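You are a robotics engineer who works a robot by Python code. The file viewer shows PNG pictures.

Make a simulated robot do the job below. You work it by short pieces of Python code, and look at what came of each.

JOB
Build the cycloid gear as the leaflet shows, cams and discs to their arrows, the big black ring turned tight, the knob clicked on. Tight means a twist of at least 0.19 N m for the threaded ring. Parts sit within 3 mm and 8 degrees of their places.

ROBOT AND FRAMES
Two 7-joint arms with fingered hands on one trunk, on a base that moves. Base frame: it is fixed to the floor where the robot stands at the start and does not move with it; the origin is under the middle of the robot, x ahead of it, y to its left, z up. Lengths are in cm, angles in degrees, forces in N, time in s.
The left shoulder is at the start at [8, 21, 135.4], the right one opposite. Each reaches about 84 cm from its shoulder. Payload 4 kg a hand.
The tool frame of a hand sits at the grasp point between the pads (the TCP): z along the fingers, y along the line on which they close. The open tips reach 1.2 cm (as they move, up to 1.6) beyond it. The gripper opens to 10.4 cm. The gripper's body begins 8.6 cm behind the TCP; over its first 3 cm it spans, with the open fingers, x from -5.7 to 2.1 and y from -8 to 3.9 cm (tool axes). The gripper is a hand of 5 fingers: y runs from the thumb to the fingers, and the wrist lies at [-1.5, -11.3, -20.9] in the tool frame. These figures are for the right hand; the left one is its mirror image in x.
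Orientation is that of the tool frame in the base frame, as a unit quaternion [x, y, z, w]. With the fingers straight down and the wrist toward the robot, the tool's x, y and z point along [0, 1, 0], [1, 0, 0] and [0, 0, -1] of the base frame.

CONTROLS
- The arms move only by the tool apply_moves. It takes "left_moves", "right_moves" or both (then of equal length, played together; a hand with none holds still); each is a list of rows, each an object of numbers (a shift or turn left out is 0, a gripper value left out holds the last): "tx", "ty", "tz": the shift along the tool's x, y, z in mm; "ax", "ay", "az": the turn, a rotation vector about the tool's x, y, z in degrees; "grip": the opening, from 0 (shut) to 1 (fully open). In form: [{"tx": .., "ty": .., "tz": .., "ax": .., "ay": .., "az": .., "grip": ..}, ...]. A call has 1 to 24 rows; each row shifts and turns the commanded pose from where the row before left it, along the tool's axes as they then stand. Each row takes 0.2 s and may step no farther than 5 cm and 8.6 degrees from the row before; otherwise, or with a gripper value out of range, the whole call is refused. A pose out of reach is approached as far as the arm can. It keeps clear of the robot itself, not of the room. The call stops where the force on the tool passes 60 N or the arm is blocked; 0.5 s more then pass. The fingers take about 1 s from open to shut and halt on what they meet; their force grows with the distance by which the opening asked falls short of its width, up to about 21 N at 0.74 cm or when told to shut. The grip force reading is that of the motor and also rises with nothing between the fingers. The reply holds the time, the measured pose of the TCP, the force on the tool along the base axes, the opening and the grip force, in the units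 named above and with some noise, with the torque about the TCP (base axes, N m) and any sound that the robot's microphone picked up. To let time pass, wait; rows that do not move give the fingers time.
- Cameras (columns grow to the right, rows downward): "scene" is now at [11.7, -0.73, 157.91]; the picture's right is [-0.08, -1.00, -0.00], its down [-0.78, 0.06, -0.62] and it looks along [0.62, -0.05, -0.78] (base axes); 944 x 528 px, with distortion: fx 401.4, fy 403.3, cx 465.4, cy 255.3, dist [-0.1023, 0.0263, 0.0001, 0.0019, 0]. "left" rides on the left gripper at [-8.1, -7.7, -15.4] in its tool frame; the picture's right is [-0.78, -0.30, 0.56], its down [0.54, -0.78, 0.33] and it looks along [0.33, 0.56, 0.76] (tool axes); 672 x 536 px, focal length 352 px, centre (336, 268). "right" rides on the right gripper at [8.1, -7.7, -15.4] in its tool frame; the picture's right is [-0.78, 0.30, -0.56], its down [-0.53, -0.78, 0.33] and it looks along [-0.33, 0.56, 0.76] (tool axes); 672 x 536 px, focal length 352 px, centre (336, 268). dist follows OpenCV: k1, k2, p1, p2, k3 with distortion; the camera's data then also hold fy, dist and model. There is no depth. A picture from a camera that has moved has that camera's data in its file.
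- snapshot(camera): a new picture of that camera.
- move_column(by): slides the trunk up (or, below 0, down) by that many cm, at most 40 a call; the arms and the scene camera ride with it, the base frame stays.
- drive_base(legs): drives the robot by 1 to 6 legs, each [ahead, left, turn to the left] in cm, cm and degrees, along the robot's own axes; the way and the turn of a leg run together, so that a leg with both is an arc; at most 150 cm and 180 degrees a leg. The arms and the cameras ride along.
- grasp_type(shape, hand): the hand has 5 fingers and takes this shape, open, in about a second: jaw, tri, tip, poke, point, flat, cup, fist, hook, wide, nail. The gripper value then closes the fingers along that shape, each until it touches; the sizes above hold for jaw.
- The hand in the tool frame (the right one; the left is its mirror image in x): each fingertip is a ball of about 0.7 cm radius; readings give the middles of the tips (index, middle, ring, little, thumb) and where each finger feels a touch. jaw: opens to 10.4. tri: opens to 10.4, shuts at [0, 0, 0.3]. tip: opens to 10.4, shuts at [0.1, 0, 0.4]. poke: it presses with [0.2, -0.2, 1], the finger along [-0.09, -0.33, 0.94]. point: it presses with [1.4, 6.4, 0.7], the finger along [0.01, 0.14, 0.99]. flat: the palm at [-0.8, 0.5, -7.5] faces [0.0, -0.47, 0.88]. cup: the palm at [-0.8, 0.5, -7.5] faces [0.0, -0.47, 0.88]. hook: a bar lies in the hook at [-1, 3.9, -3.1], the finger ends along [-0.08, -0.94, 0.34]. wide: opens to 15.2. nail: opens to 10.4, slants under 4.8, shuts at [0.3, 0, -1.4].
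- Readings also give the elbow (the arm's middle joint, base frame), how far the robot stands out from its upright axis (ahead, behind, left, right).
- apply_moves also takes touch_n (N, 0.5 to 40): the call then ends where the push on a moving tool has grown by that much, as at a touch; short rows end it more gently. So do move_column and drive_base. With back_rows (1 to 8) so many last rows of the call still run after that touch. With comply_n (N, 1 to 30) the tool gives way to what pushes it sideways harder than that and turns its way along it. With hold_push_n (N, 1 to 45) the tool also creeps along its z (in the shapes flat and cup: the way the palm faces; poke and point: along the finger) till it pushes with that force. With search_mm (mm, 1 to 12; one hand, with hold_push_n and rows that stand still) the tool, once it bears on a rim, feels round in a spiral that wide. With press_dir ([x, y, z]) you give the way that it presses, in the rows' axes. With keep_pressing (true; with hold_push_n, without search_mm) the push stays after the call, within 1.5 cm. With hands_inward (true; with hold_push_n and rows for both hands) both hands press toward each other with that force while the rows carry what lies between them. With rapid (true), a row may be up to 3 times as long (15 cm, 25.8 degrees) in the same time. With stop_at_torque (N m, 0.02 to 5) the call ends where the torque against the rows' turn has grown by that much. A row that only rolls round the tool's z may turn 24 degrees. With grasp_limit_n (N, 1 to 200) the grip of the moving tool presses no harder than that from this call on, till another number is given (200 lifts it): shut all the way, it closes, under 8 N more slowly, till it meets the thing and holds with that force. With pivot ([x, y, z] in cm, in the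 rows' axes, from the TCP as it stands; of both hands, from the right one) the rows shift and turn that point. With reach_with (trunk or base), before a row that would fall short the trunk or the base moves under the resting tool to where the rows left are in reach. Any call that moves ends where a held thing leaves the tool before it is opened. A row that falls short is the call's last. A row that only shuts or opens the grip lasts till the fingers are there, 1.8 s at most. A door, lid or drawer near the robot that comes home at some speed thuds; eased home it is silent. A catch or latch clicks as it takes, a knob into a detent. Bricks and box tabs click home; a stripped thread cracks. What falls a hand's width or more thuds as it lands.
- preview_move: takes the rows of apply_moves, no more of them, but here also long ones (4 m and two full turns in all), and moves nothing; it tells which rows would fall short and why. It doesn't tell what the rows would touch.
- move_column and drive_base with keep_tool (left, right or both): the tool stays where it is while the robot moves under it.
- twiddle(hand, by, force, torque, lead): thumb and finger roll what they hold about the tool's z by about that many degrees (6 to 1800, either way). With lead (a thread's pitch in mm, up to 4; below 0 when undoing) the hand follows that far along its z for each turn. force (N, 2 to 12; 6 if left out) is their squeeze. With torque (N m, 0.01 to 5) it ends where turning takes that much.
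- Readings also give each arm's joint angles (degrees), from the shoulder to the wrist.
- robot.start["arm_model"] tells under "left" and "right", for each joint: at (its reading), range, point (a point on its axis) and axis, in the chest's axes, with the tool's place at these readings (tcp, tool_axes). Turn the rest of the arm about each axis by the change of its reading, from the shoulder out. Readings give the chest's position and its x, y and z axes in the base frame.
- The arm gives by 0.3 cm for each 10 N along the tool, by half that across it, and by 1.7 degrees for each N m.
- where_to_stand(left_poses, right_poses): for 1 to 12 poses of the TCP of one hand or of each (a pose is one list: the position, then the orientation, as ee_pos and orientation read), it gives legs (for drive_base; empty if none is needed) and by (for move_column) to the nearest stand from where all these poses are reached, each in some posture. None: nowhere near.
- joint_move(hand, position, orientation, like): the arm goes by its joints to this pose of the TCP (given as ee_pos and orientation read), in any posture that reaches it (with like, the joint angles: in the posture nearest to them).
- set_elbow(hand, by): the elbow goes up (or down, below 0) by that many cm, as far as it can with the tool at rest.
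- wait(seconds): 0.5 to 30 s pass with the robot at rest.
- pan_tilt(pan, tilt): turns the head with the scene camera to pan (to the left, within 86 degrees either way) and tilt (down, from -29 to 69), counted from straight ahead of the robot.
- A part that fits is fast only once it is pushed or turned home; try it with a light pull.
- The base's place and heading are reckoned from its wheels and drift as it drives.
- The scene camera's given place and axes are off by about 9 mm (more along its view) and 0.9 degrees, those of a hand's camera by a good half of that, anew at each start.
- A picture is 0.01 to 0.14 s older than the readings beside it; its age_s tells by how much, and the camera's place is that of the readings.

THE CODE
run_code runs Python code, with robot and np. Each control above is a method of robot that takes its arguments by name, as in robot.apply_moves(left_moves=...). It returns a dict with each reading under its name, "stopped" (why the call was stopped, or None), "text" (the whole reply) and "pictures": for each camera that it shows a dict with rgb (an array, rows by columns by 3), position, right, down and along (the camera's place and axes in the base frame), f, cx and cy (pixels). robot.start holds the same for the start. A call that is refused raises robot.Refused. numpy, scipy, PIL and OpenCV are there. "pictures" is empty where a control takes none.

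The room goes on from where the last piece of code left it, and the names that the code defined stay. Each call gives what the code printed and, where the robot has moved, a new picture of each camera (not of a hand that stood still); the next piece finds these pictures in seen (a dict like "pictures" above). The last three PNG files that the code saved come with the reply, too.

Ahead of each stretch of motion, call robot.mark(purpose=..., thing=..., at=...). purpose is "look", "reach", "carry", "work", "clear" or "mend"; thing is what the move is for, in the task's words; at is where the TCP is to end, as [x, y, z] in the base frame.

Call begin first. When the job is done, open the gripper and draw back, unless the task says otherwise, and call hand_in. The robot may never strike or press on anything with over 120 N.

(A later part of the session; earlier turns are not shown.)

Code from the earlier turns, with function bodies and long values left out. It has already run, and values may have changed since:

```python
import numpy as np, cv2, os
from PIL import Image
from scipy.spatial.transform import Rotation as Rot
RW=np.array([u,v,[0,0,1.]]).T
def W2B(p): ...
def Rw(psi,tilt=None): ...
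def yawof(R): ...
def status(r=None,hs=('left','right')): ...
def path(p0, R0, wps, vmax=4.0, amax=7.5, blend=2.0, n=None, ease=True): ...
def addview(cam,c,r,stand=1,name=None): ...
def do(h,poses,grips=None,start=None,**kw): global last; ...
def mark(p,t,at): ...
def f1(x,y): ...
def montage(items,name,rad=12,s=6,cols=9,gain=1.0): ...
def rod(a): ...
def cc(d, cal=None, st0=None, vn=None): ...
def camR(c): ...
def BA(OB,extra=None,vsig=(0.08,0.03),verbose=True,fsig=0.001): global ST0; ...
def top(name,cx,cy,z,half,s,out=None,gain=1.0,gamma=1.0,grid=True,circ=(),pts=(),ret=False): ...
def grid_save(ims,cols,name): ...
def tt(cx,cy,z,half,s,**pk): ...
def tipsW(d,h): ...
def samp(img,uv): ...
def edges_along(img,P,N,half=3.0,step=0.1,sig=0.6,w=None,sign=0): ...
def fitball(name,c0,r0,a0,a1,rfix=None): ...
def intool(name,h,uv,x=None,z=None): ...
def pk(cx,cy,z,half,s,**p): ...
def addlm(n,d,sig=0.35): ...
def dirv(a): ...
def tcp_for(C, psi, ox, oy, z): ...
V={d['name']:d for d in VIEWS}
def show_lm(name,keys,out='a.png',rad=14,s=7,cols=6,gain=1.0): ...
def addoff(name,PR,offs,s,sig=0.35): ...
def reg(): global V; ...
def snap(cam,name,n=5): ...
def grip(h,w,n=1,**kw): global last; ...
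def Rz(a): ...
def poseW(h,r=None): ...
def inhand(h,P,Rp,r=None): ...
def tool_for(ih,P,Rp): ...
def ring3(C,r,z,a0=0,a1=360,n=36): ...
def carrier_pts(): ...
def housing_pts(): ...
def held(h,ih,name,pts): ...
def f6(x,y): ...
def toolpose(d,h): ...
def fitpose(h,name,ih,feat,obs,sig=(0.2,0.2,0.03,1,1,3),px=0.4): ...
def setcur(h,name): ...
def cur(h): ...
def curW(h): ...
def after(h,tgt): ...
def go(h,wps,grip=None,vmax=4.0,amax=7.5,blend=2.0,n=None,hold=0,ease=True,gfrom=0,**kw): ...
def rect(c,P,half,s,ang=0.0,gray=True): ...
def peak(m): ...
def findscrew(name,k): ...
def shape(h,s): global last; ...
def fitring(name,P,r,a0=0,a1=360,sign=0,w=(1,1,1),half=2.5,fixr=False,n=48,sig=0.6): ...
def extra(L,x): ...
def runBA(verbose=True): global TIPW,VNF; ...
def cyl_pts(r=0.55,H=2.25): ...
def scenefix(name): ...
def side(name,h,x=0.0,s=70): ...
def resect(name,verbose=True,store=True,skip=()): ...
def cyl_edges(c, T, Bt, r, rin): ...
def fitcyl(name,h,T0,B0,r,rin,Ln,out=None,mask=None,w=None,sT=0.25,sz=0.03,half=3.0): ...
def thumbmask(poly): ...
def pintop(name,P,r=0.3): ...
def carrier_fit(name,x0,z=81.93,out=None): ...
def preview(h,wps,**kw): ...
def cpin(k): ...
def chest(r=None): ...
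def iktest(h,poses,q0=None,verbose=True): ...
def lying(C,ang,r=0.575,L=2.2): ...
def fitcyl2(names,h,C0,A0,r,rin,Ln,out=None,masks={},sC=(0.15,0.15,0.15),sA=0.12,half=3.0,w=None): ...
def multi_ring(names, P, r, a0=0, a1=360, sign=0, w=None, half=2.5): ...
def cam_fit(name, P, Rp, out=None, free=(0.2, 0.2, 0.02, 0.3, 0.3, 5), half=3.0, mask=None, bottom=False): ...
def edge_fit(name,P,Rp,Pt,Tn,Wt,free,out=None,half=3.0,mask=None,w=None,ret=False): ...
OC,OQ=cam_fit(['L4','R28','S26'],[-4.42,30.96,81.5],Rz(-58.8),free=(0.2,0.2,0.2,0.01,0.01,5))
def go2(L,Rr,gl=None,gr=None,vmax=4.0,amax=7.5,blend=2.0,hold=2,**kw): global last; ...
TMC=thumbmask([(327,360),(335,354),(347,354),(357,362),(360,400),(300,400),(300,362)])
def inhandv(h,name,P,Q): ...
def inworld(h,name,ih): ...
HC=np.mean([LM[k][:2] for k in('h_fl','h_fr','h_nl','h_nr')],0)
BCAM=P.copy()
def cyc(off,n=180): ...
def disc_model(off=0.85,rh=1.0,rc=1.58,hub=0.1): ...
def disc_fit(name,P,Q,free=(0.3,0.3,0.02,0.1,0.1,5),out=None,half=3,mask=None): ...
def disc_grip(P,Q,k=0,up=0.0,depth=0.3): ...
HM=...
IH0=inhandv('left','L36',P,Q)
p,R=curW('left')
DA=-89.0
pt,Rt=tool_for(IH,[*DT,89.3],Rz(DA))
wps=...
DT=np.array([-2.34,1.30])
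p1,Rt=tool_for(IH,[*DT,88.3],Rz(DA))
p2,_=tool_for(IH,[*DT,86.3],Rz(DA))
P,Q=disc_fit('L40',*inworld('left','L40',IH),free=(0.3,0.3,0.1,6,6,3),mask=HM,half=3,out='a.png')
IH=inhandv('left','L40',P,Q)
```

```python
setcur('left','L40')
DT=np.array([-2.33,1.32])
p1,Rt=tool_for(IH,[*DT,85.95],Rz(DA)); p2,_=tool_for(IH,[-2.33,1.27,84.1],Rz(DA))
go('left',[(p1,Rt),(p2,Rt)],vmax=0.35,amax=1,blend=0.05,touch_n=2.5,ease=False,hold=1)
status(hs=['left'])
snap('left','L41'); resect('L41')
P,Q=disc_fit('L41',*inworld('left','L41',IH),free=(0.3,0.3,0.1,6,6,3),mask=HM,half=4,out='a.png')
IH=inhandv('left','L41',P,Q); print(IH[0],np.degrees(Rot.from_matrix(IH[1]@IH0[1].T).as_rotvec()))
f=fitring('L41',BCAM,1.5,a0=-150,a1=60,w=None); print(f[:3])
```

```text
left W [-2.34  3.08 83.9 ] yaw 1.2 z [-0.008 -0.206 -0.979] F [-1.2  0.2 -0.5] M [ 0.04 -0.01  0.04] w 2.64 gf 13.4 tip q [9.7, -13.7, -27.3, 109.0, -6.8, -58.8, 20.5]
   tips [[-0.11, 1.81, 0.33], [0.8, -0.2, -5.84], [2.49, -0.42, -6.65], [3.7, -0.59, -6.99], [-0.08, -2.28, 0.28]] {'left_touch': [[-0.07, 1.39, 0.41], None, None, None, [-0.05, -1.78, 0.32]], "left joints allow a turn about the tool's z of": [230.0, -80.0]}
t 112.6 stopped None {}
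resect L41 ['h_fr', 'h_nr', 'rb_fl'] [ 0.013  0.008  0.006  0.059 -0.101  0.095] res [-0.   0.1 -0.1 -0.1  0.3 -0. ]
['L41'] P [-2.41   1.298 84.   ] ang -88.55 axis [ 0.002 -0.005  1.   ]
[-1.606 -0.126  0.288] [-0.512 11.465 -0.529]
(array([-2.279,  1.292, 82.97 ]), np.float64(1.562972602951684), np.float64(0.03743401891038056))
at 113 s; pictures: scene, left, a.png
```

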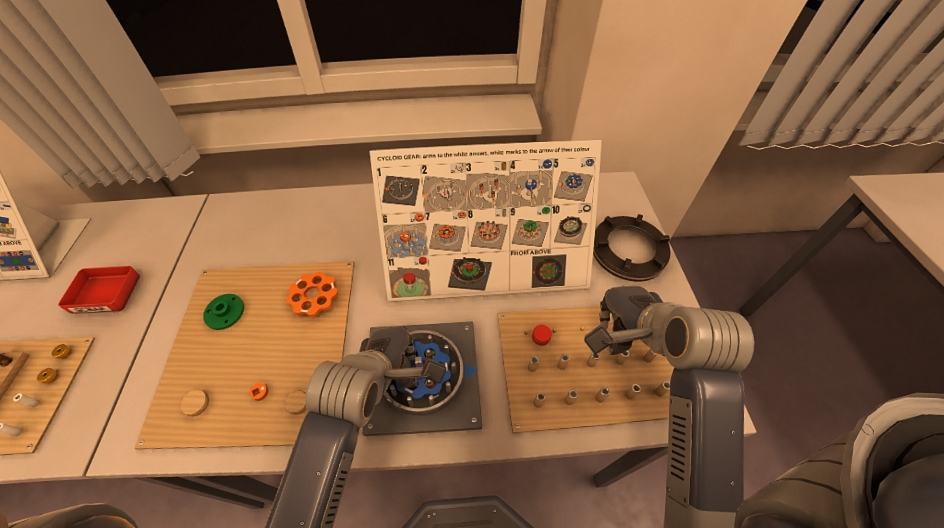

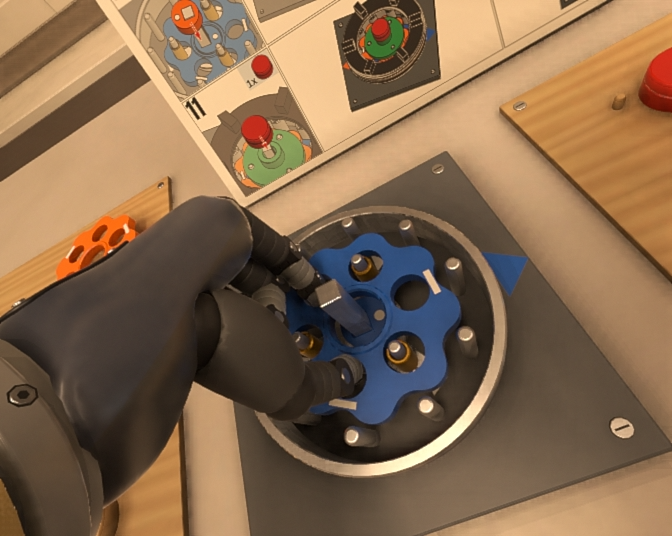

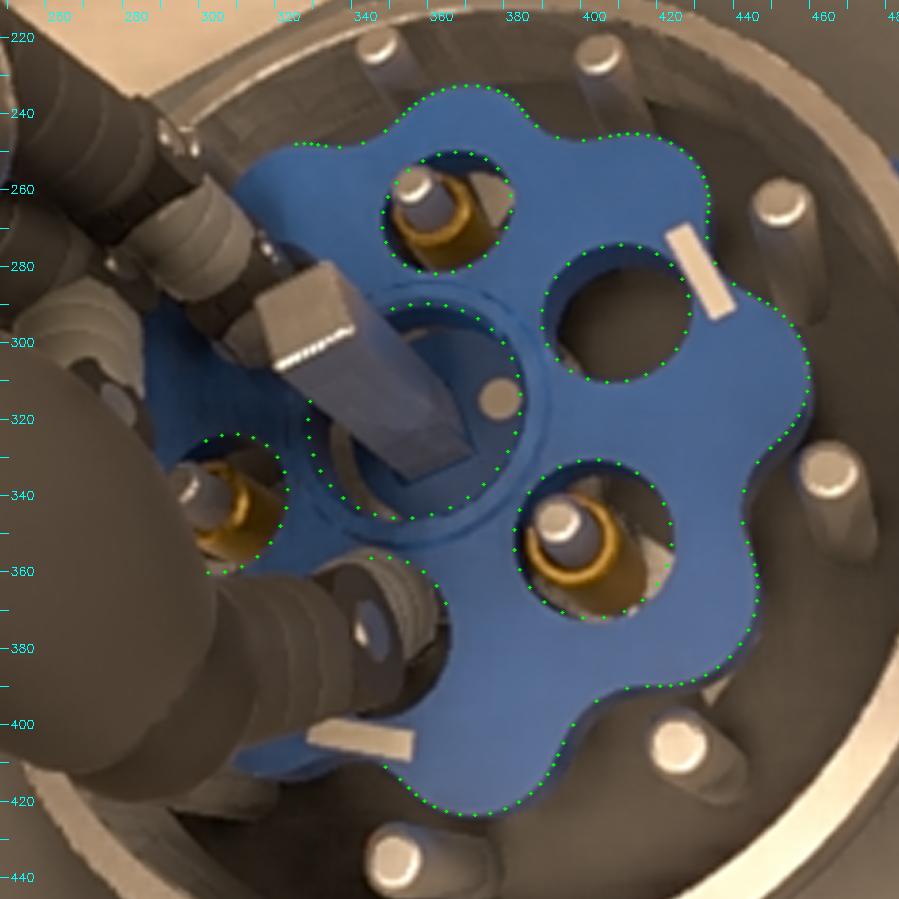

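```python
f=fitring('L41',BCAM+0.95*dirv(-89),0.325,sign=-1); g=fitring('L41',BCAM,1.5,a0=75,a1=125,sign=1,w=(1,0,-1),fixr=True)
camc=f[0]-0.95*dirv(-89); print(f[:3],camc,g[:3],BCAM)
setcur('left','L41')
DT=0.6*camc[:2]+0.4*BCAM[:2]
p1,Rt=tool_for(IH,[*DT,83.93],Rz(-89.1)); p2,_=tool_for(IH,[*DT,82.72],Rz(-89.1))
go('left',[(p1,Rt)],n=1,hold=1)
go('left',[(p2,Rt)],vmax=0.2,touch_n=2.5,ease=False)
status(hs=['left'])
snap('left','L42'); resect('L42')
P,Q=disc_fit('L42',*inworld('left','L42',IH),free=(0.3,0.3,0.1,6,6,3),mask=HM,half=5)
P,Q=disc_fit('L42',P,Q,free=(0.3,0.3,0.1,6,6,3),mask=HM,half=3,out='a.png')
IH=inhandv('left','L42',P,Q); print(IH[0],np.degrees(Rot.from_matrix(IH[1]@IH0[1].T).as_rotvec()))
```

```text
(array([-2.353,  0.244, 82.97 ]), np.float64(0.30415362753704867), np.float64(0.004587913286750678)) [-2.37   1.193 82.97 ] (array([-2.326,  1.119, 82.97 ]), np.float64(1.5000014991018624), np.float64(0.005209957021167666)) [-2.362  1.18  82.97 ]
left W [-2.11  2.91 83.1 ] yaw 0.4 z [-0.005 -0.215 -0.977] F [ 0.9 -0.7  0.2] M [-0.02 -0.    0.03] w 2.55 gf 13.9 tip q [9.6, -13.7, -26.5, 107.3, -5.3, -56.6, 18.9]
   tips [[-0.1, 1.91, 0.42], [0.8, -0.2, -5.84], [2.49, -0.42, -6.65], [3.7, -0.59, -6.99], [-0.14, -2.26, 0.38]] {'left_touch': [[-0.08, 1.57, 0.47], None, None, None, [-0.1, -1.83, 0.28]], "left joints allow a turn about the tool's z of": [230.0, -80.0]}
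t 115.2 stopped stopped in row 7 (left hand): the force on the tool changed by as much as was asked; the commanded pose now lies on the row's line, as far along as the tool got {'stopped in row 7 (left hand)': "the force on the tool changed by as much as was asked; the commanded pose now lies on the row's line, as far along as the tool got"}
resect L42 ['h_fr', 'h_nr', 'rb_fl'] [ 0.013  0.008  0.008  0.025 -0.059  0.062] res [-0.   0.1 -0.1 -0.1  0.3 -0.1]
['L42'] P [-2.134  1.082 83.137] ang -89.68 axis [0.008 0.001 1.   ]
['L42'] P [-2.133  1.082 83.133] ang -89.69 axis [0.008 0.001 1.   ]
[-1.673 -0.062  0.335] [ 0.155 11.505 -0.304]
at 115 s; pictures: scene, left, a.png
```

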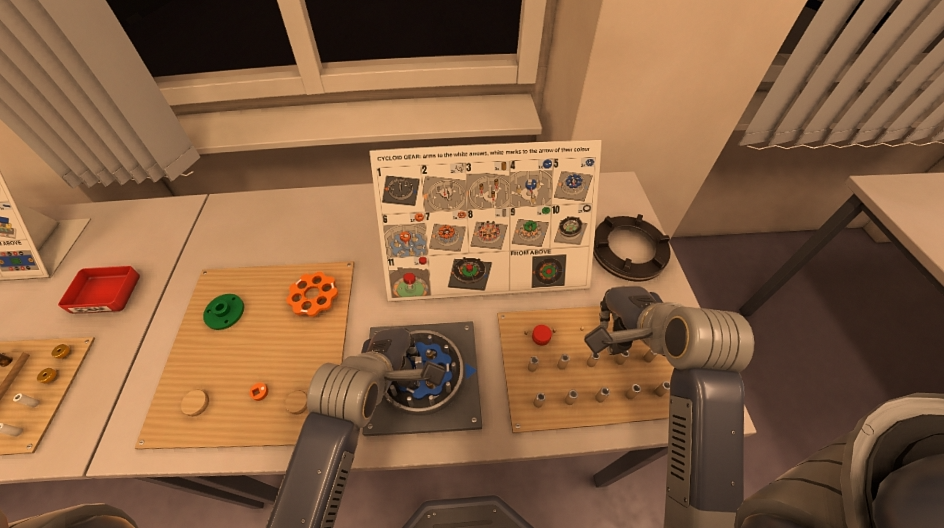

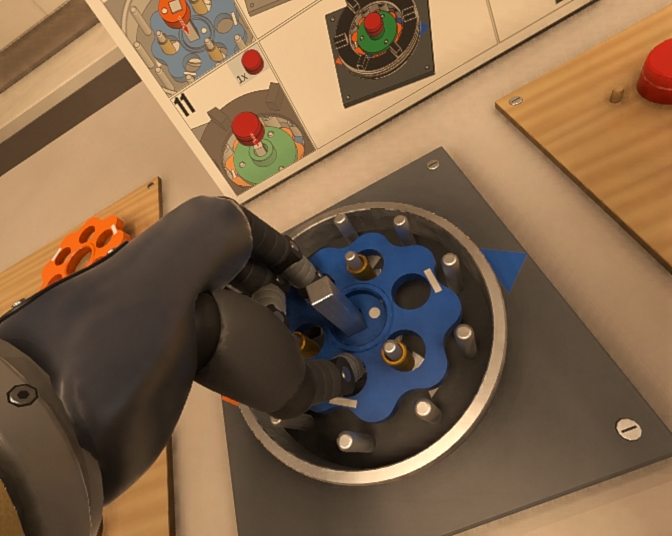

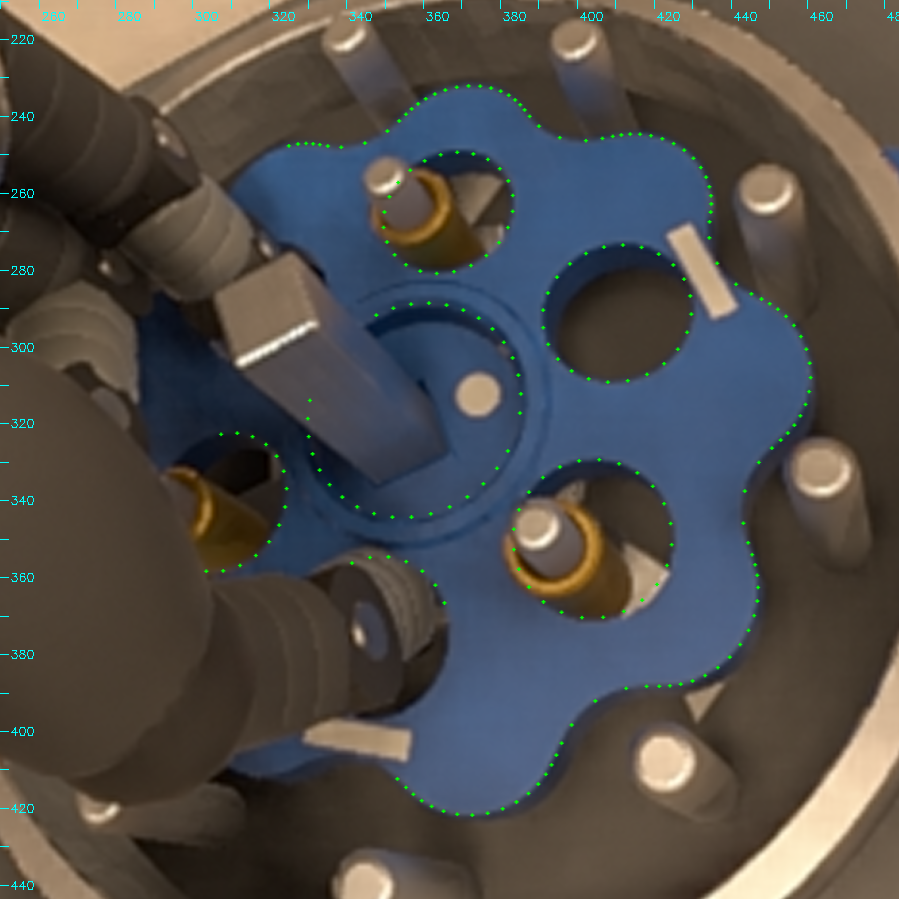

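```python
setcur('left','L42'); p,R=curW('left'); R1=cur('left')[1]
mark('clear','blue disc',p+[0,0,8])
grip('left',3.3); status(hs=['left'])
go('left',[(p+[-0.05,0.3,1.8],R1),(p+[-0.05,1.0,8],R1)],vmax=1.8,blend=0.3)
status(hs=['left'])
snap('left','L43'); resect('L43')
P,Q=disc_fit('L43',[-2.3,1.13,82.75],Rz(-89.3),free=(0.3,0.3,0.3,2,2,3),mask=HM,half=3,out='a.png')
```

```text
left W [-2.18  2.86 83.12] yaw 0.4 z [-0.008 -0.215 -0.977] F [-0.   0.2  0.1] M [-0.02 -0.04 -0.03] w 3.14 gf 0.1 tip q [9.6, -13.9, -26.5, 107.3, -5.3, -56.4, 18.9]
   tips [[-0.08, 2.24, 0.41], [0.8, -0.2, -5.84], [2.49, -0.42, -6.65], [3.7, -0.59, -6.99], [-0.07, -2.59, 0.34]] {'left_mean force': [0.4, 0.1, 0.16], "left joints allow a turn about the tool's z of": [230.0, -80.0]}
t 116.1 stopped None {}
left W [-2.09  3.8  91.08] yaw 0.4 z [-0.008 -0.215 -0.977] F [ 0.2 -0.4  0.4] M [ 0.01 -0.02  0.02] w 3.1 gf 0.0 tip q [9.3, -8.6, -27.2, 119.8, -3.7, -73.7, 19.5]
   tips [[-0.01, 2.45, 0.37], [0.88, -0.45, -4.71], [2.51, -0.83, -5.57], [3.62, -0.79, -6.22], [0.0, -2.38, 0.27]] {"left joints allow a turn about the tool's z of": [240.0, -60.0]}
t 117.8 stopped None {}
resect L43 ['h_fr', 'h_nr', 'rb_fl'] [-0.005  0.008  0.007  0.093  0.015  0.099] res [-0.   0.2 -0.  -0.2  0.2  0.3]
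['L43'] P [-2.249  1.123 82.665] ang -90.05 axis [-0.001 -0.002  1.   ]
at 118 s; pictures: scene, left, a.png
```

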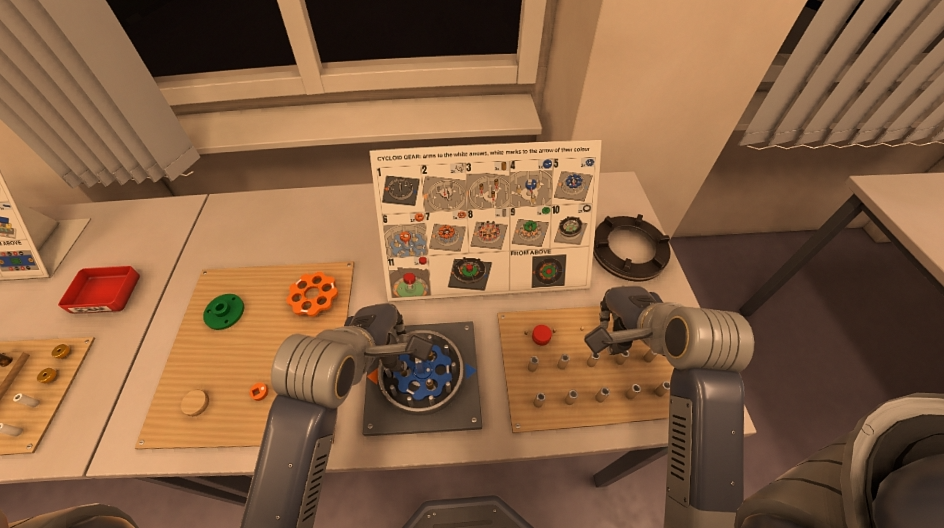

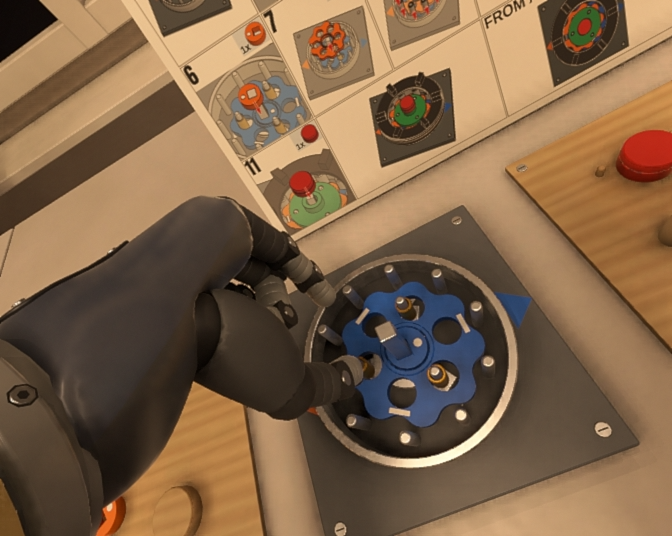

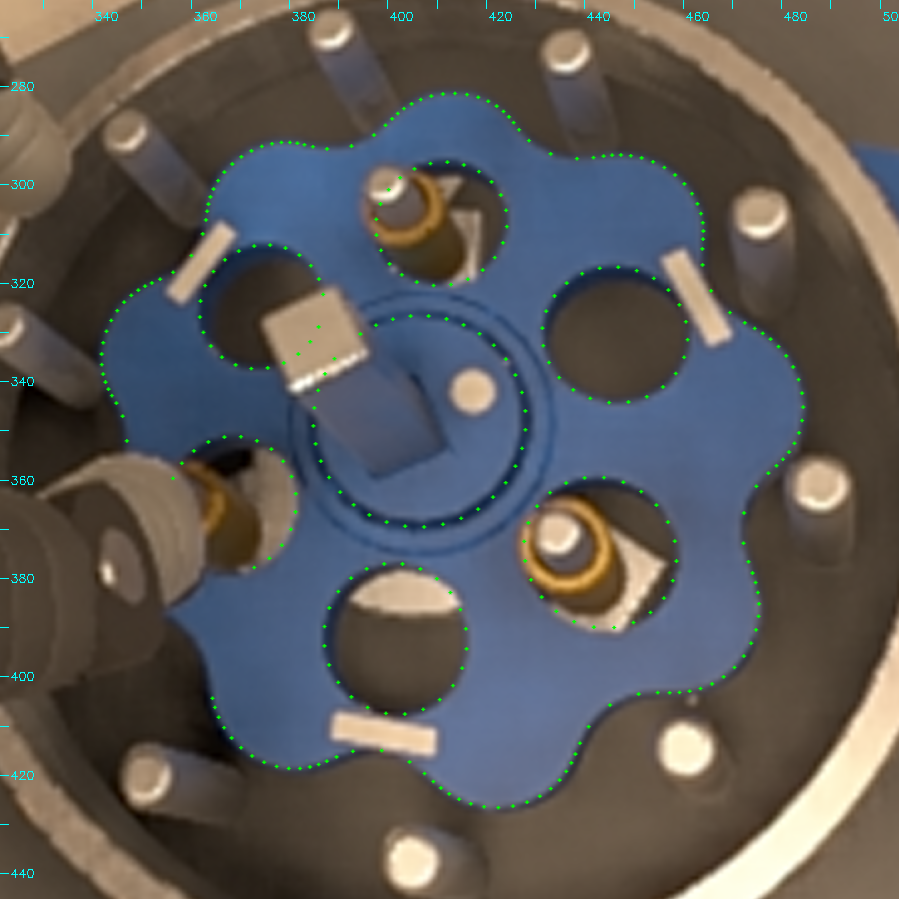

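```python
import inspect
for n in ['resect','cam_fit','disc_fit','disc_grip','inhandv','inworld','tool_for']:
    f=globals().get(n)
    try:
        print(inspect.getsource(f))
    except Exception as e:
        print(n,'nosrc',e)
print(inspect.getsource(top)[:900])
Image.fromarray(V['L43']['rgb']).save('a.png')
snap('scene','S43')
Image.fromarray(V['S43']['rgb']).save('b.png')
```

```text
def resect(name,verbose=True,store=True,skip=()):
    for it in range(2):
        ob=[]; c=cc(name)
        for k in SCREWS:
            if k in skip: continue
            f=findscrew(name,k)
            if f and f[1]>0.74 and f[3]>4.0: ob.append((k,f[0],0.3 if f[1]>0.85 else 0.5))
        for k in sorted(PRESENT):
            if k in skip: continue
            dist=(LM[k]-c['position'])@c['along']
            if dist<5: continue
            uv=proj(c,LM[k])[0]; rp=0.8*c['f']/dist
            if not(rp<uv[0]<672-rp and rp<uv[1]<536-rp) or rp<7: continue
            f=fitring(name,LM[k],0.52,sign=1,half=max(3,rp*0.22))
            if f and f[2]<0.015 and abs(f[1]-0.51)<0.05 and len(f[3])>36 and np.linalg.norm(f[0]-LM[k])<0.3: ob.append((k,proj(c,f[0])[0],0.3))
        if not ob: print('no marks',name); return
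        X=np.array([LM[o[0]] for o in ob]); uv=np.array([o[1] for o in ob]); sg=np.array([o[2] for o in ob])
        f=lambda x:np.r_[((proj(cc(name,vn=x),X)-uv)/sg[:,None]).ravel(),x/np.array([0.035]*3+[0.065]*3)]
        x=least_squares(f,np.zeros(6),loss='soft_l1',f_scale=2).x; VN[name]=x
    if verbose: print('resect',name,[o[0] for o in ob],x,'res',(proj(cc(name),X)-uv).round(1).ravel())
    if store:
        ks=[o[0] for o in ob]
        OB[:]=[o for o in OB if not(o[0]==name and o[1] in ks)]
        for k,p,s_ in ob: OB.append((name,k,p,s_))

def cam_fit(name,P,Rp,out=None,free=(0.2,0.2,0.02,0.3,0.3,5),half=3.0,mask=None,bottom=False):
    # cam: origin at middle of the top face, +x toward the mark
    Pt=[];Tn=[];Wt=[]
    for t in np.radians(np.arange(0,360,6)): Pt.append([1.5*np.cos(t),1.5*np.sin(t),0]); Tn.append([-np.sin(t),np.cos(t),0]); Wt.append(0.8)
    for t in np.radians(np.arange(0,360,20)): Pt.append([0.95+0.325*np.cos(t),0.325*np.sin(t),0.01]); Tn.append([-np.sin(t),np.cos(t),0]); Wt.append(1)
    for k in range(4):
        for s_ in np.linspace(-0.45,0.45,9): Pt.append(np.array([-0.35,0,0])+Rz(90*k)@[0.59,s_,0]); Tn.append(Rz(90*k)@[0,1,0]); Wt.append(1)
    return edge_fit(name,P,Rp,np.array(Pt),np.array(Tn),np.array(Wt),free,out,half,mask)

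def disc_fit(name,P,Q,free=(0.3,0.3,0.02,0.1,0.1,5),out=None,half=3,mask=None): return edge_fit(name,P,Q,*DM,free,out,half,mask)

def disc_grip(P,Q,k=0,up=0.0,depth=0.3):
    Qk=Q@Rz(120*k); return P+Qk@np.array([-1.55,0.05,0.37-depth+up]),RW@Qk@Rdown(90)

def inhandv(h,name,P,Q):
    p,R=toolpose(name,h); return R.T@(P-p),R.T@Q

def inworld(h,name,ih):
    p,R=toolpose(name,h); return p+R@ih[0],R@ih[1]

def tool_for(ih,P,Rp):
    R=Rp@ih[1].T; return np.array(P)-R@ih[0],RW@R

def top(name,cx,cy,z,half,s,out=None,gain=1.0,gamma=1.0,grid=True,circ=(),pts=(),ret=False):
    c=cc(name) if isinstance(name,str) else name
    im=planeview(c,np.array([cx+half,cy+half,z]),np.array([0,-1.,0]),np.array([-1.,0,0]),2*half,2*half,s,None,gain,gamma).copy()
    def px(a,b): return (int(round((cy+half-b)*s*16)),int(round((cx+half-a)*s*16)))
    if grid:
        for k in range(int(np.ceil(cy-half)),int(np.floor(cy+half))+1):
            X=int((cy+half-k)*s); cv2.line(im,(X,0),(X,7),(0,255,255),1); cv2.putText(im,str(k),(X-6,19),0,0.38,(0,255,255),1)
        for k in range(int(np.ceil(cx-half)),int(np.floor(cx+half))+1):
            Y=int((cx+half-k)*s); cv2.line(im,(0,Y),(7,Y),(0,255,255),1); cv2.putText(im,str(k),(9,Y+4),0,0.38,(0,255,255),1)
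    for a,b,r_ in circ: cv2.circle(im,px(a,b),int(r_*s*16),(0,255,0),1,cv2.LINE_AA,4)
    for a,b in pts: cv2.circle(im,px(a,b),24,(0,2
at 118 s; pictures: a.png, b.png
```

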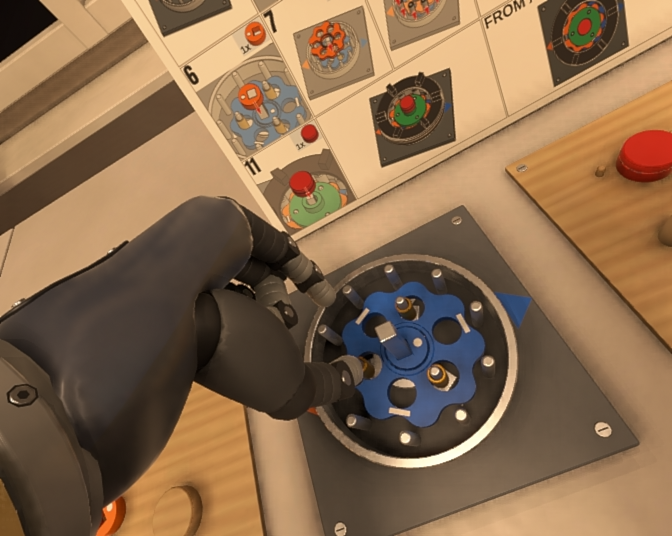

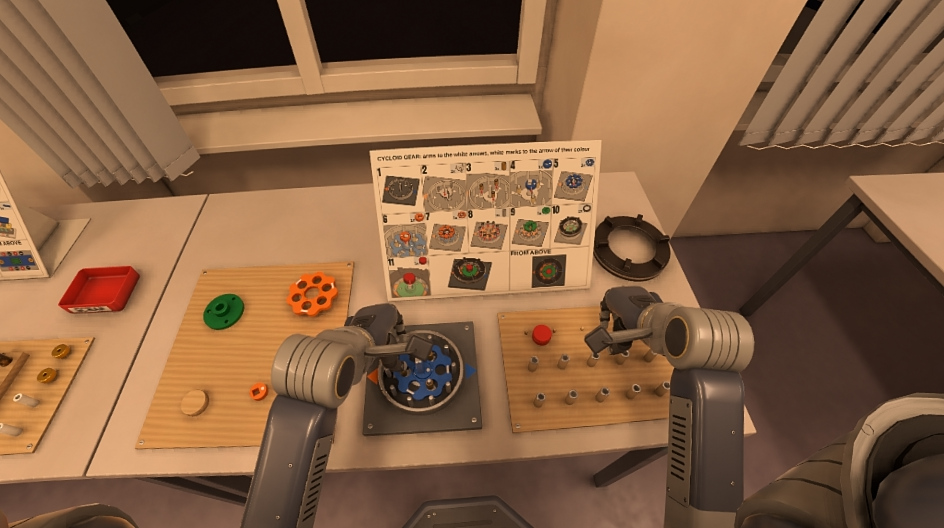

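```python
for n in ['L29','L30','L31','L32','L33','L34','L35','L36','L37','L38','L39','L40','L41','L42','L43']:
    p,R=toolpose(n,'left'); print(n,p.round(2),'yaw %.1f'%np.degrees(np.arctan2(R[1,1],R[0,1])),V[n]['read']['left_shape'],V[n]['read']['left_gripper_width'],np.round(V[n]['read']['left_joint angles']))
print([ (j['at'],j['range']) for j in robot.start['arm_model']['left']['joints']] if 'joints' in robot.start['arm_model']['left'] else robot.start['arm_model']['left'])
setcur('left','L43')
TC=np.r_[HC[:2]+0.35*dirv(90.7)[:2],0]
for py in (-135,-120,-105,-90,-75,-60):
    p0,R0=cur('left')
    wps=[(np.array([-4,22,91.]),Rw(py*0.7)),(tcp_for(OC,py,0.04,0.12,86),Rw(py)),(tcp_for(OC,py,0.04,0.12,81.62),Rw(py))]
    ps=path(p0,R0,[(W2B(p),R) for p,R in wps]); print('pick',py,end=' '); o=iktest('left',ps)
    wps=[(tcp_for(OC,py,0.04,0.12,88),Rw(py)),(np.array([-3.5,16,90.]),Rw(py+75)),(tcp_for(TC,py+151.2,0.04,0.12,89.5),Rw(py+151.2)),(tcp_for(TC,py+151.2,0.04,0.12,86),Rw(py+151.2))]
    ps2=path(*ps[-1],[(W2B(p),R) for p,R in wps]); print('   place',py+151,end=' '); o=iktest('left',ps2,o[-1][0])
```

```text
L29 [ 3.08 22.45 83.85] yaw 1.2 tri 4.45 [ 18.  -3.  -4. 103.  10. -64. -16.]
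L30 [ 3.03 22.78 81.89] yaw 1.3 tri 1.95 [ 19.  -3.  -3.  99.  10. -60. -18.]
L31 [-2.52  1.12 89.64] yaw -87.6 tri 2.05 [  6.  14. -16.  98.  41. -99. -67.]
L32 [-2.35  0.97 88.96] yaw -88.5 tri 2.05 [  5.  14. -17.  97.  41. -98. -68.]
L33 [-2.35  1.   86.08] yaw -88.5 tri 2.05 [  6.  12. -17.  93.  40. -94. -72.]
L34 [-2.4   1.01 90.54] yaw -89.0 tri 2.87 [   5.   15.  -16.   98.   42. -101.  -66.]
L35 [-5.2  42.13 84.94] yaw 21.5 tip 3.22 [ 32.   2.  11. 102.   3. -69. -27.]
L36 [-5.37 42.23 82.73] yaw 21.5 tip 3.23 [ 32.   1.  11.  99.   4. -65. -28.]
L37 [-5.25 42.21 84.28] yaw 21.5 tip 2.65 [ 32.   2.  11. 101.   3. -68. -28.]
L38 [-5.3  42.2  84.27] yaw 21.5 tip 2.65 [ 32.   2.  11. 101.   3. -68. -28.]
L39 [-2.52  2.58 89.32] yaw 0.4 tip 2.6 [  8. -10. -31. 117. -11. -71.  24.]
L40 [-2.2   3.04 86.32] yaw 2.1 tip 2.64 [ 10. -12. -29. 113.  -8. -64.  22.]
L41 [-2.32  2.93 83.95] yaw 1.2 tip 2.64 [ 10. -14. -27. 109.  -7. -59.  20.]
L42 [-2.08  2.79 83.1 ] yaw 0.4 tip 2.55 [ 10. -14. -26. 107.  -5. -57.  19.]
L43 [-2.21  3.81 90.99] yaw 0.4 tip 3.1 [  9.  -9. -27. 120.  -4. -74.  20.]
{'at': [-9.39, 35.28, -4.82, 92.75, -5.74, -91.81, 12.17], 'range': [[-107.0, 107.0], [-66.0, 124.0], [-147.0, 147.0], [2.0, 147.0], [-164.0, 164.0], [-115.0, 115.0], [-172.0, 172.0]], 'point': [[7.66, 21.05, 7.02], [7.68, 21.05, 0.02], [12.83, 20.2, -7.31], [23.26, 18.65, -25.58], [29.33, 16.83, -18.1], [44.82, 12.54, -5.53], [49.05, 12.53, -11.11]], 'axis': [[-0.0024, 0.0004, 1.0], [-0.1632, -0.9866, 0.0], [-0.5718, 0.0946, 0.8149], [-0.2301, -0.9719, -0.0487], [-0.7592, 0.2106, -0.6159], [-0.1681, -0.9775, -0.1272], [-0.6046, 0.0003, 0.7965]], 'slides': [False, False, False, False, False, False, False], 'tcp': [56.24, 11.03, -26.42], 'tool_axes': [[0.0001, 1.0, -0.0003], [1.0, -0.0001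, 0.0035], [0.0035, -0.0003, -1.0]]}
pick -135 max err 0.00 end q [  61.   63. -103.   59.   98.  -92. -137.] e 0.00 elbow [-23.  42. 114.] wrist [  5.  38. 103.]
   place 16 max err 0.00 end q [  54.    8. -102.  105.  -25.  -87.   62.] e 0.00 elbow [-32.  22.  98.] wrist [-14.   0. 107.]
pick -120 max err 0.00 end q [  67.   60. -100.   61.   99.  -89. -127.] e 0.00 elbow [-26.  42. 113.] wrist [  3.  40. 103.]
   place 31 max err 0.00 end q [  0.   5. -48. 101. -32. -95.  73.] e 0.00 elbow [-32.  18.  98.] wrist [-13.  -3. 107.]
pick -105 max err 0.00 end q [  74.   57.  -98.   64.   97.  -85. -116.] e 0.00 elbow [-29.  42. 112.] wrist [ -0.  42. 103.]
   place 46 max err 0.00 end q [ -38.    9.  -10.   95.  -36. -103.   84.] e 0.00 elbow [-31.  15.  98.] wrist [-11.  -5. 107.]
pick -90 max err 0.00 end q [  81.   54.  -96.   69.   94.  -80. -104.] e 0.00 elbow [-32.  41. 110.] wrist [ -3.  42. 103.]
   place 61 max err 0.00 end q [ -79.   19.   42.   88.  -51. -103.   87.] e 0.00 elbow [-33.   9.  99.] wrist [ -9.  -8. 107.]
pick -75 max err 0.00 end q [ 88.  39. -80.  75.  75. -86. -94.] e 0.00 elbow [-35.  35. 104.] wrist [ -6.  42. 103.]
   place 76 max err 0.00 end q [ 87. -47. -94.  82. -83. -86.  89.] e 0.00 elbow [-36.  -5. 107.] wrist [ -6.  -9. 107.]
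pick -60 max err 0.00 end q [ 74.  16. -38.  81.  47. -98. -93.] e 0.00 elbow [-33.  24.  98.] wrist [ -9.  42. 103.]
   place 91 max err 0.00 end q [ 94. -51. -95.  75. -87. -92. 102.] e 0.00 elbow [-33.  -6. 109.] wrist [ -4. -10. 107.]
at 118 s; pictures: none, as the robot has not moved
```

```python
PY=-120.5
wps=[(np.array([-3.2,17,91.]),Rw(-58)),(tcp_for(OC,PY,0.04,0.12,87),Rw(PY+6)),(tcp_for(OC,PY,0.04,0.12,83.9),Rw(PY))]
r=preview('left',wps)
mark('reach','orange cam',tcp_for(OC,PY,0.04,0.12,81.62))
if 'short' not in r['text'] or 'no row' in r['text'].lower() or True:
    pass
```

```text
every row is in reach
left fingertips at the last pose, as now bent (base frame): [[67.5, 23.1, 83.8], [69.1, 25.6, 88.9], [70.8, 25.5, 89.8], [71.9, 25.3, 90.4], [68.8, 27.8, 83.9]]
at 118 s; pictures: scene
```

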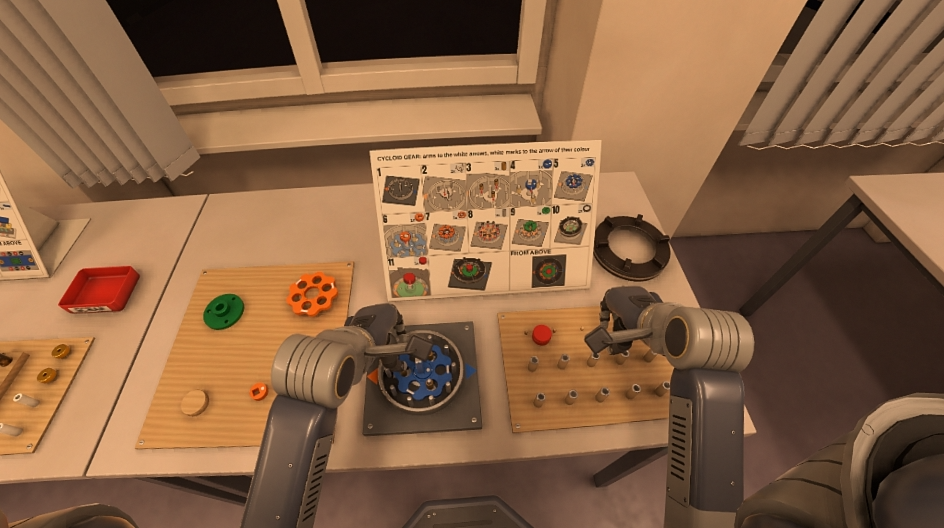

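```python
mark('reach','orange cam',tcp_for(OC,PY,0.04,0.12,81.62))
shape('left','tri')
go('left',wps,grip=4.4,hold=2); status(hs=['left'])
snap('left','L44'); resect('L44')
OC2,OQ2=cam_fit('L44',OC,OQ,out='a.png')
print(tipsW('L44','left').round(2))
```

```text
left W [-4.37 30.88 84.15] yaw -120.5 z [ 0.006  0.004 -1.   ] F [ 0.3 -0.3 -0.3] M [-0.01 -0.01 -0.02] w 4.47 gf 0.0 tri q [66.7, 43.6, -68.0, 66.5, 69.1, -109.7, -125.5]
   tips [[-0.92, 2.84, 0.38], [0.92, 2.92, 0.39], [2.49, -0.68, -5.51], [3.58, -0.9, -6.12], [0.03, -3.02, 0.28]] {'left_mean force': [0.08, 0.25, -0.02], "left joints allow a turn about the tool's z of": [80.0, -210.0]}
t 123.5 stopped None {}
resect L44 ['h_nl', 'lb_nr'] [ 0.004 -0.013 -0.003 -0.093 -0.017 -0.018] res [-0.1 -0.  -0.2 -0.1]
['L44'] P [-4.446 30.907 81.514] ang -60.50 axis [0. 0. 1.]
[[-6.66 28.93 83.77]
 [-5.11 27.93 83.77]
 [-1.97 30.22 89.7 ]
 [-0.93 29.86 90.31]
 [-2.87 33.5  83.91]]
at 123 s; pictures: scene, left, a.png
```

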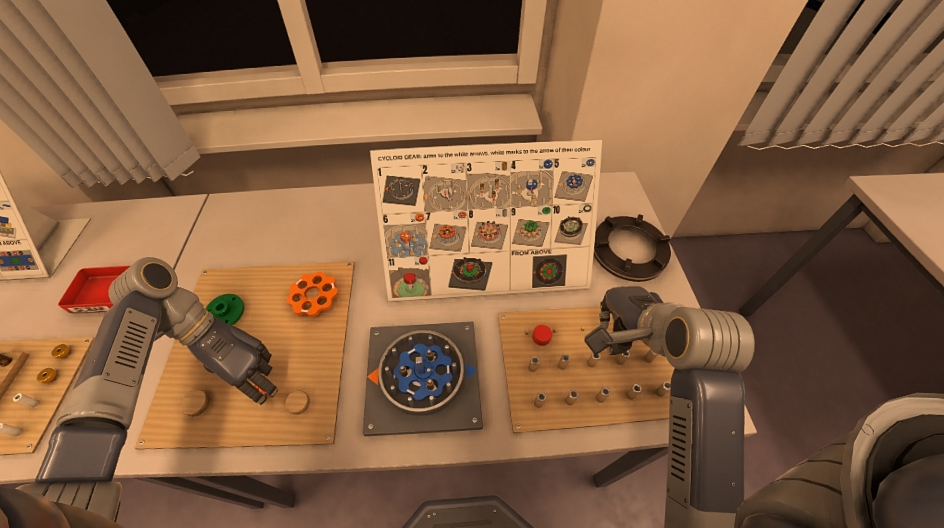

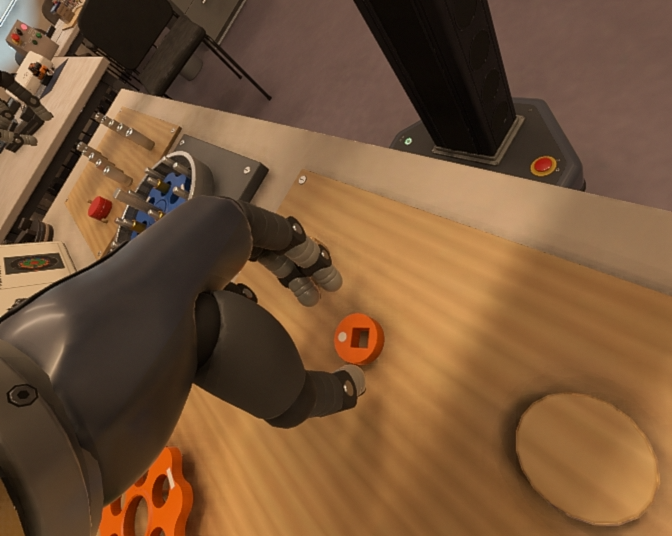

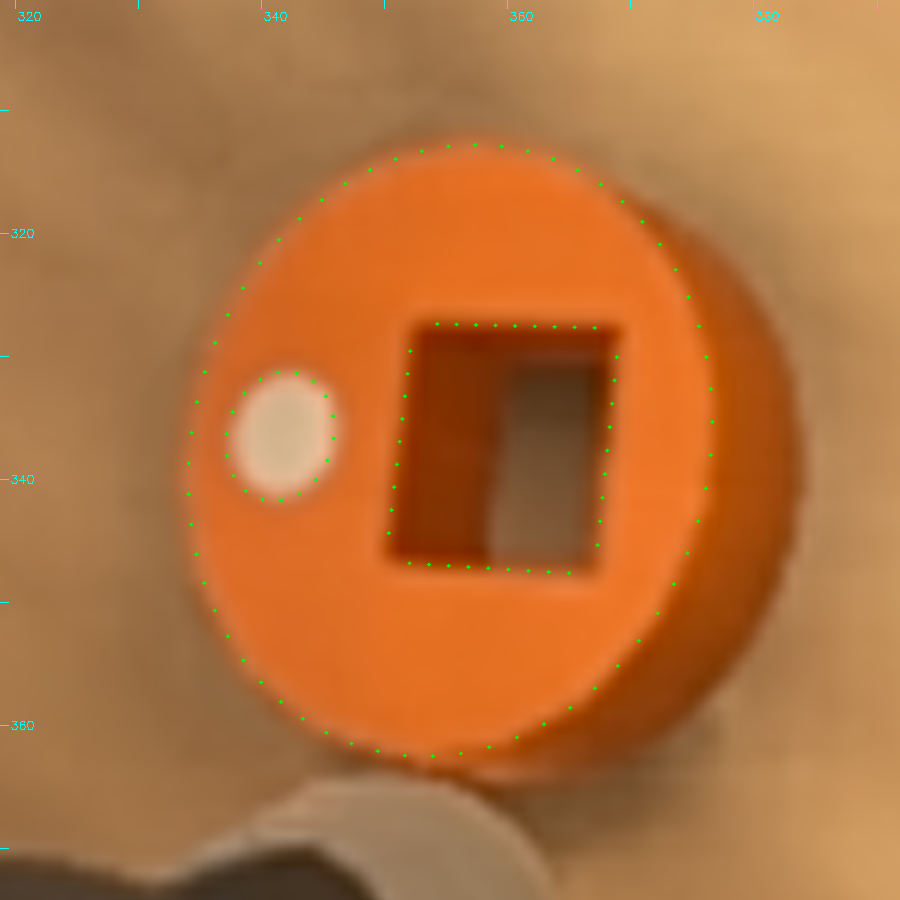

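```python
setcur('left','L44')
go('left',[(tcp_for(OC2,PY,0.04,0.12,81.7),Rw(PY))],touch_n=3,n=4); status(hs=['left'])
grip('left',0,n=3,grasp_limit_n=7); status(hs=['left'])
snap('left','L45'); resect('L45')
OC3,OQ3=cam_fit('L45',OC2,OQ2,out='a.png',mask=TMC)
IHO=inhandv('left','L45',OC3,OQ3); print(IHO[0],toolpose('L45','left')[0])
```

```text
left W [-4.42 31.1  81.8 ] yaw -120.4 z [-0.003  0.003 -1.   ] F [ 0.8 -0.   0.4] M [-0.   -0.01 -0.01] w 4.47 gf 0.0 tri q [66.2, 44.9, -72.6, 61.8, 71.5, -105.1, -127.8]
   tips [[-0.92, 2.84, 0.38], [0.92, 2.92, 0.39], [2.49, -0.68, -5.51], [3.58, -0.9, -6.12], [0.03, -3.02, 0.28]] {'left_touch': [None, None, None, None, [-0.4, -3.31, 1.23]], "left joints allow a turn about the tool's z of": [70.0, -210.0]}
t 125.4 stopped stopped in row 4 (left hand): the force on the tool changed by as much as was asked; the commanded pose now lies on the row's line, as far along as the tool got {'stopped in row 4 (left hand)': "the force on the tool changed by as much as was asked; the commanded pose now lies on the row's line, as far along as the tool got"}
left W [-4.43 31.1  81.86] yaw -120.4 z [-0.002  0.005 -1.   ] F [0.3 0.7 4.2] M [ 0.09 -0.05  0.02] w 2.46 gf 1.5 tri q [66.3, 44.8, -72.7, 62.0, 71.4, -105.1, -127.7]
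   tips [[-0.88, 1.73, 0.33], [0.87, 1.81, 0.43], [2.49, -0.68, -5.51], [3.58, -0.9, -6.12], [0.03, -2.28, 0.29]] {'left_mean force': [0.27, 0.66, 1.64], 'left_touch': [[-0.77, 1.17, 0.4], [0.74, 1.12, 0.38], None, None, [-0.34, -2.39, 0.98]], "left joints allow a turn about the tool's z of": [70.0, -210.0]}
t 126.5 stopped None {}
resect L45 ['h_nl', 'lb_nr'] [-0.007 -0.011 -0.005 -0.091  0.046  0.002] res [-0.   0.  -0.1  0. ]
['L45'] P [-4.366 31.164 81.513] ang -58.79 axis [0. 0. 1.]
[ 0.044 -0.104  0.302] [-4.456 31.095 81.816]
at 127 s; pictures: scene, left, a.png
```

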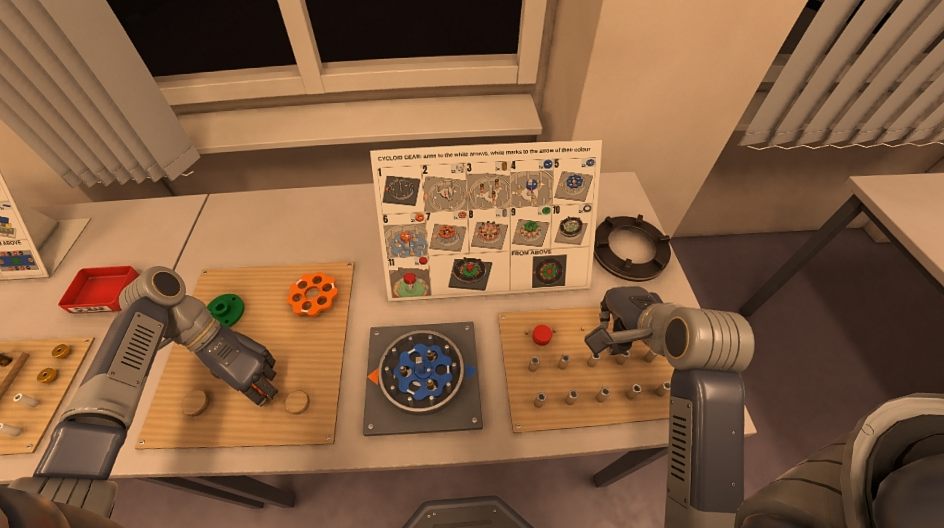

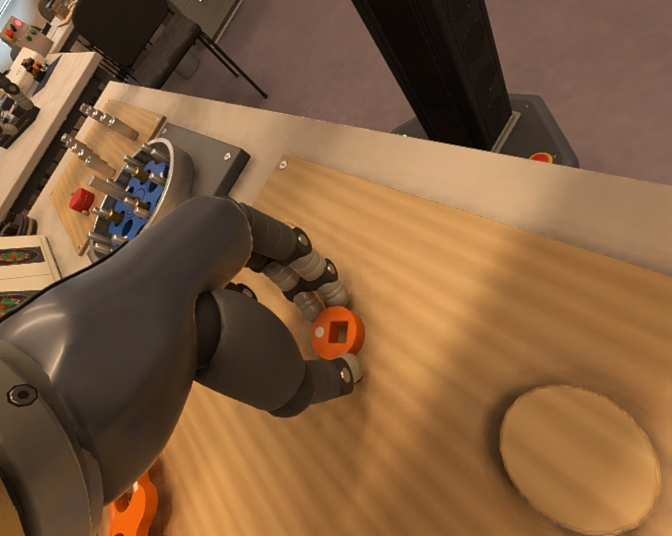

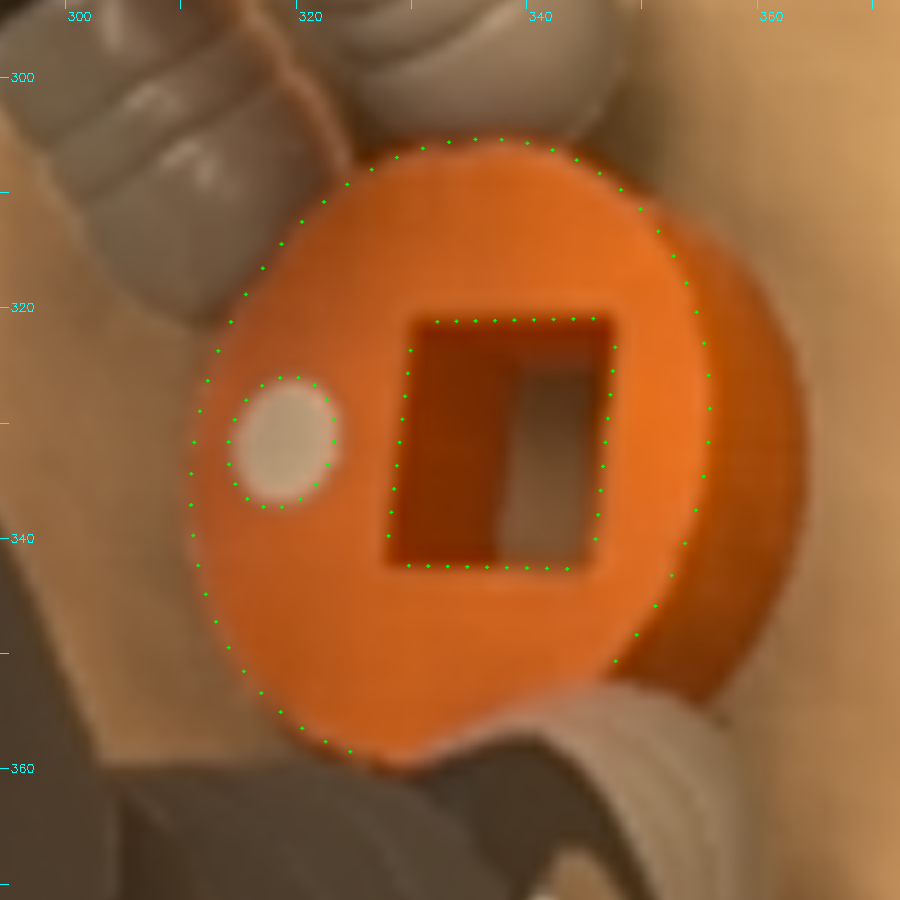

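```python
r=V['L45']['read']; status(r,hs=['left'])
for n in ['L30','L31']:
    r=V[n]['read']; print(n,r['left_gripper_width'],r['left_finger_force'],r['left_fingertips'],r.get('left_touch'))
```

```text
left W [-4.43 31.1  81.86] yaw -120.4 z [-0.002  0.005 -1.   ] F [0.3 0.7 4.2] M [ 0.09 -0.05  0.02] w 2.46 gf 1.5 tri q [66.3, 44.8, -72.7, 62.0, 71.4, -105.1, -127.7]
   tips [[-0.88, 1.73, 0.33], [0.87, 1.81, 0.43], [2.49, -0.68, -5.51], [3.58, -0.9, -6.12], [0.03, -2.28, 0.29]] {'left_mean force': [0.27, 0.66, 1.64], 'left_touch': [[-0.77, 1.17, 0.4], [0.74, 1.12, 0.38], None, None, [-0.34, -2.39, 0.98]], "left joints allow a turn about the tool's z of": [70.0, -210.0]}
t 126.5 stopped None {}
L30 1.95 6.8 [[-0.87, 1.56, 0.38], [0.77, 1.61, 0.39], [2.54, -0.73, -6.16], [3.62, -0.75, -6.77], [0.0, -2.24, 0.35]] [[-0.52, 1.14, 0.41], [0.62, 1.15, 0.43], None, None, [-0.09, -1.83, 0.46]]
L31 2.05 7.1 [[-0.87, 1.56, 0.38], [0.88, 1.61, 0.38], [2.48, -0.38, -6.45], [3.66, -0.59, -7.13], [0.0, -2.24, 0.35]] [[-0.68, 1.07, 0.43], [0.65, 1.18, 0.4], None, None, [0.02, -1.71, 0.3]]
at 127 s; pictures: none, as the robot has not moved
```

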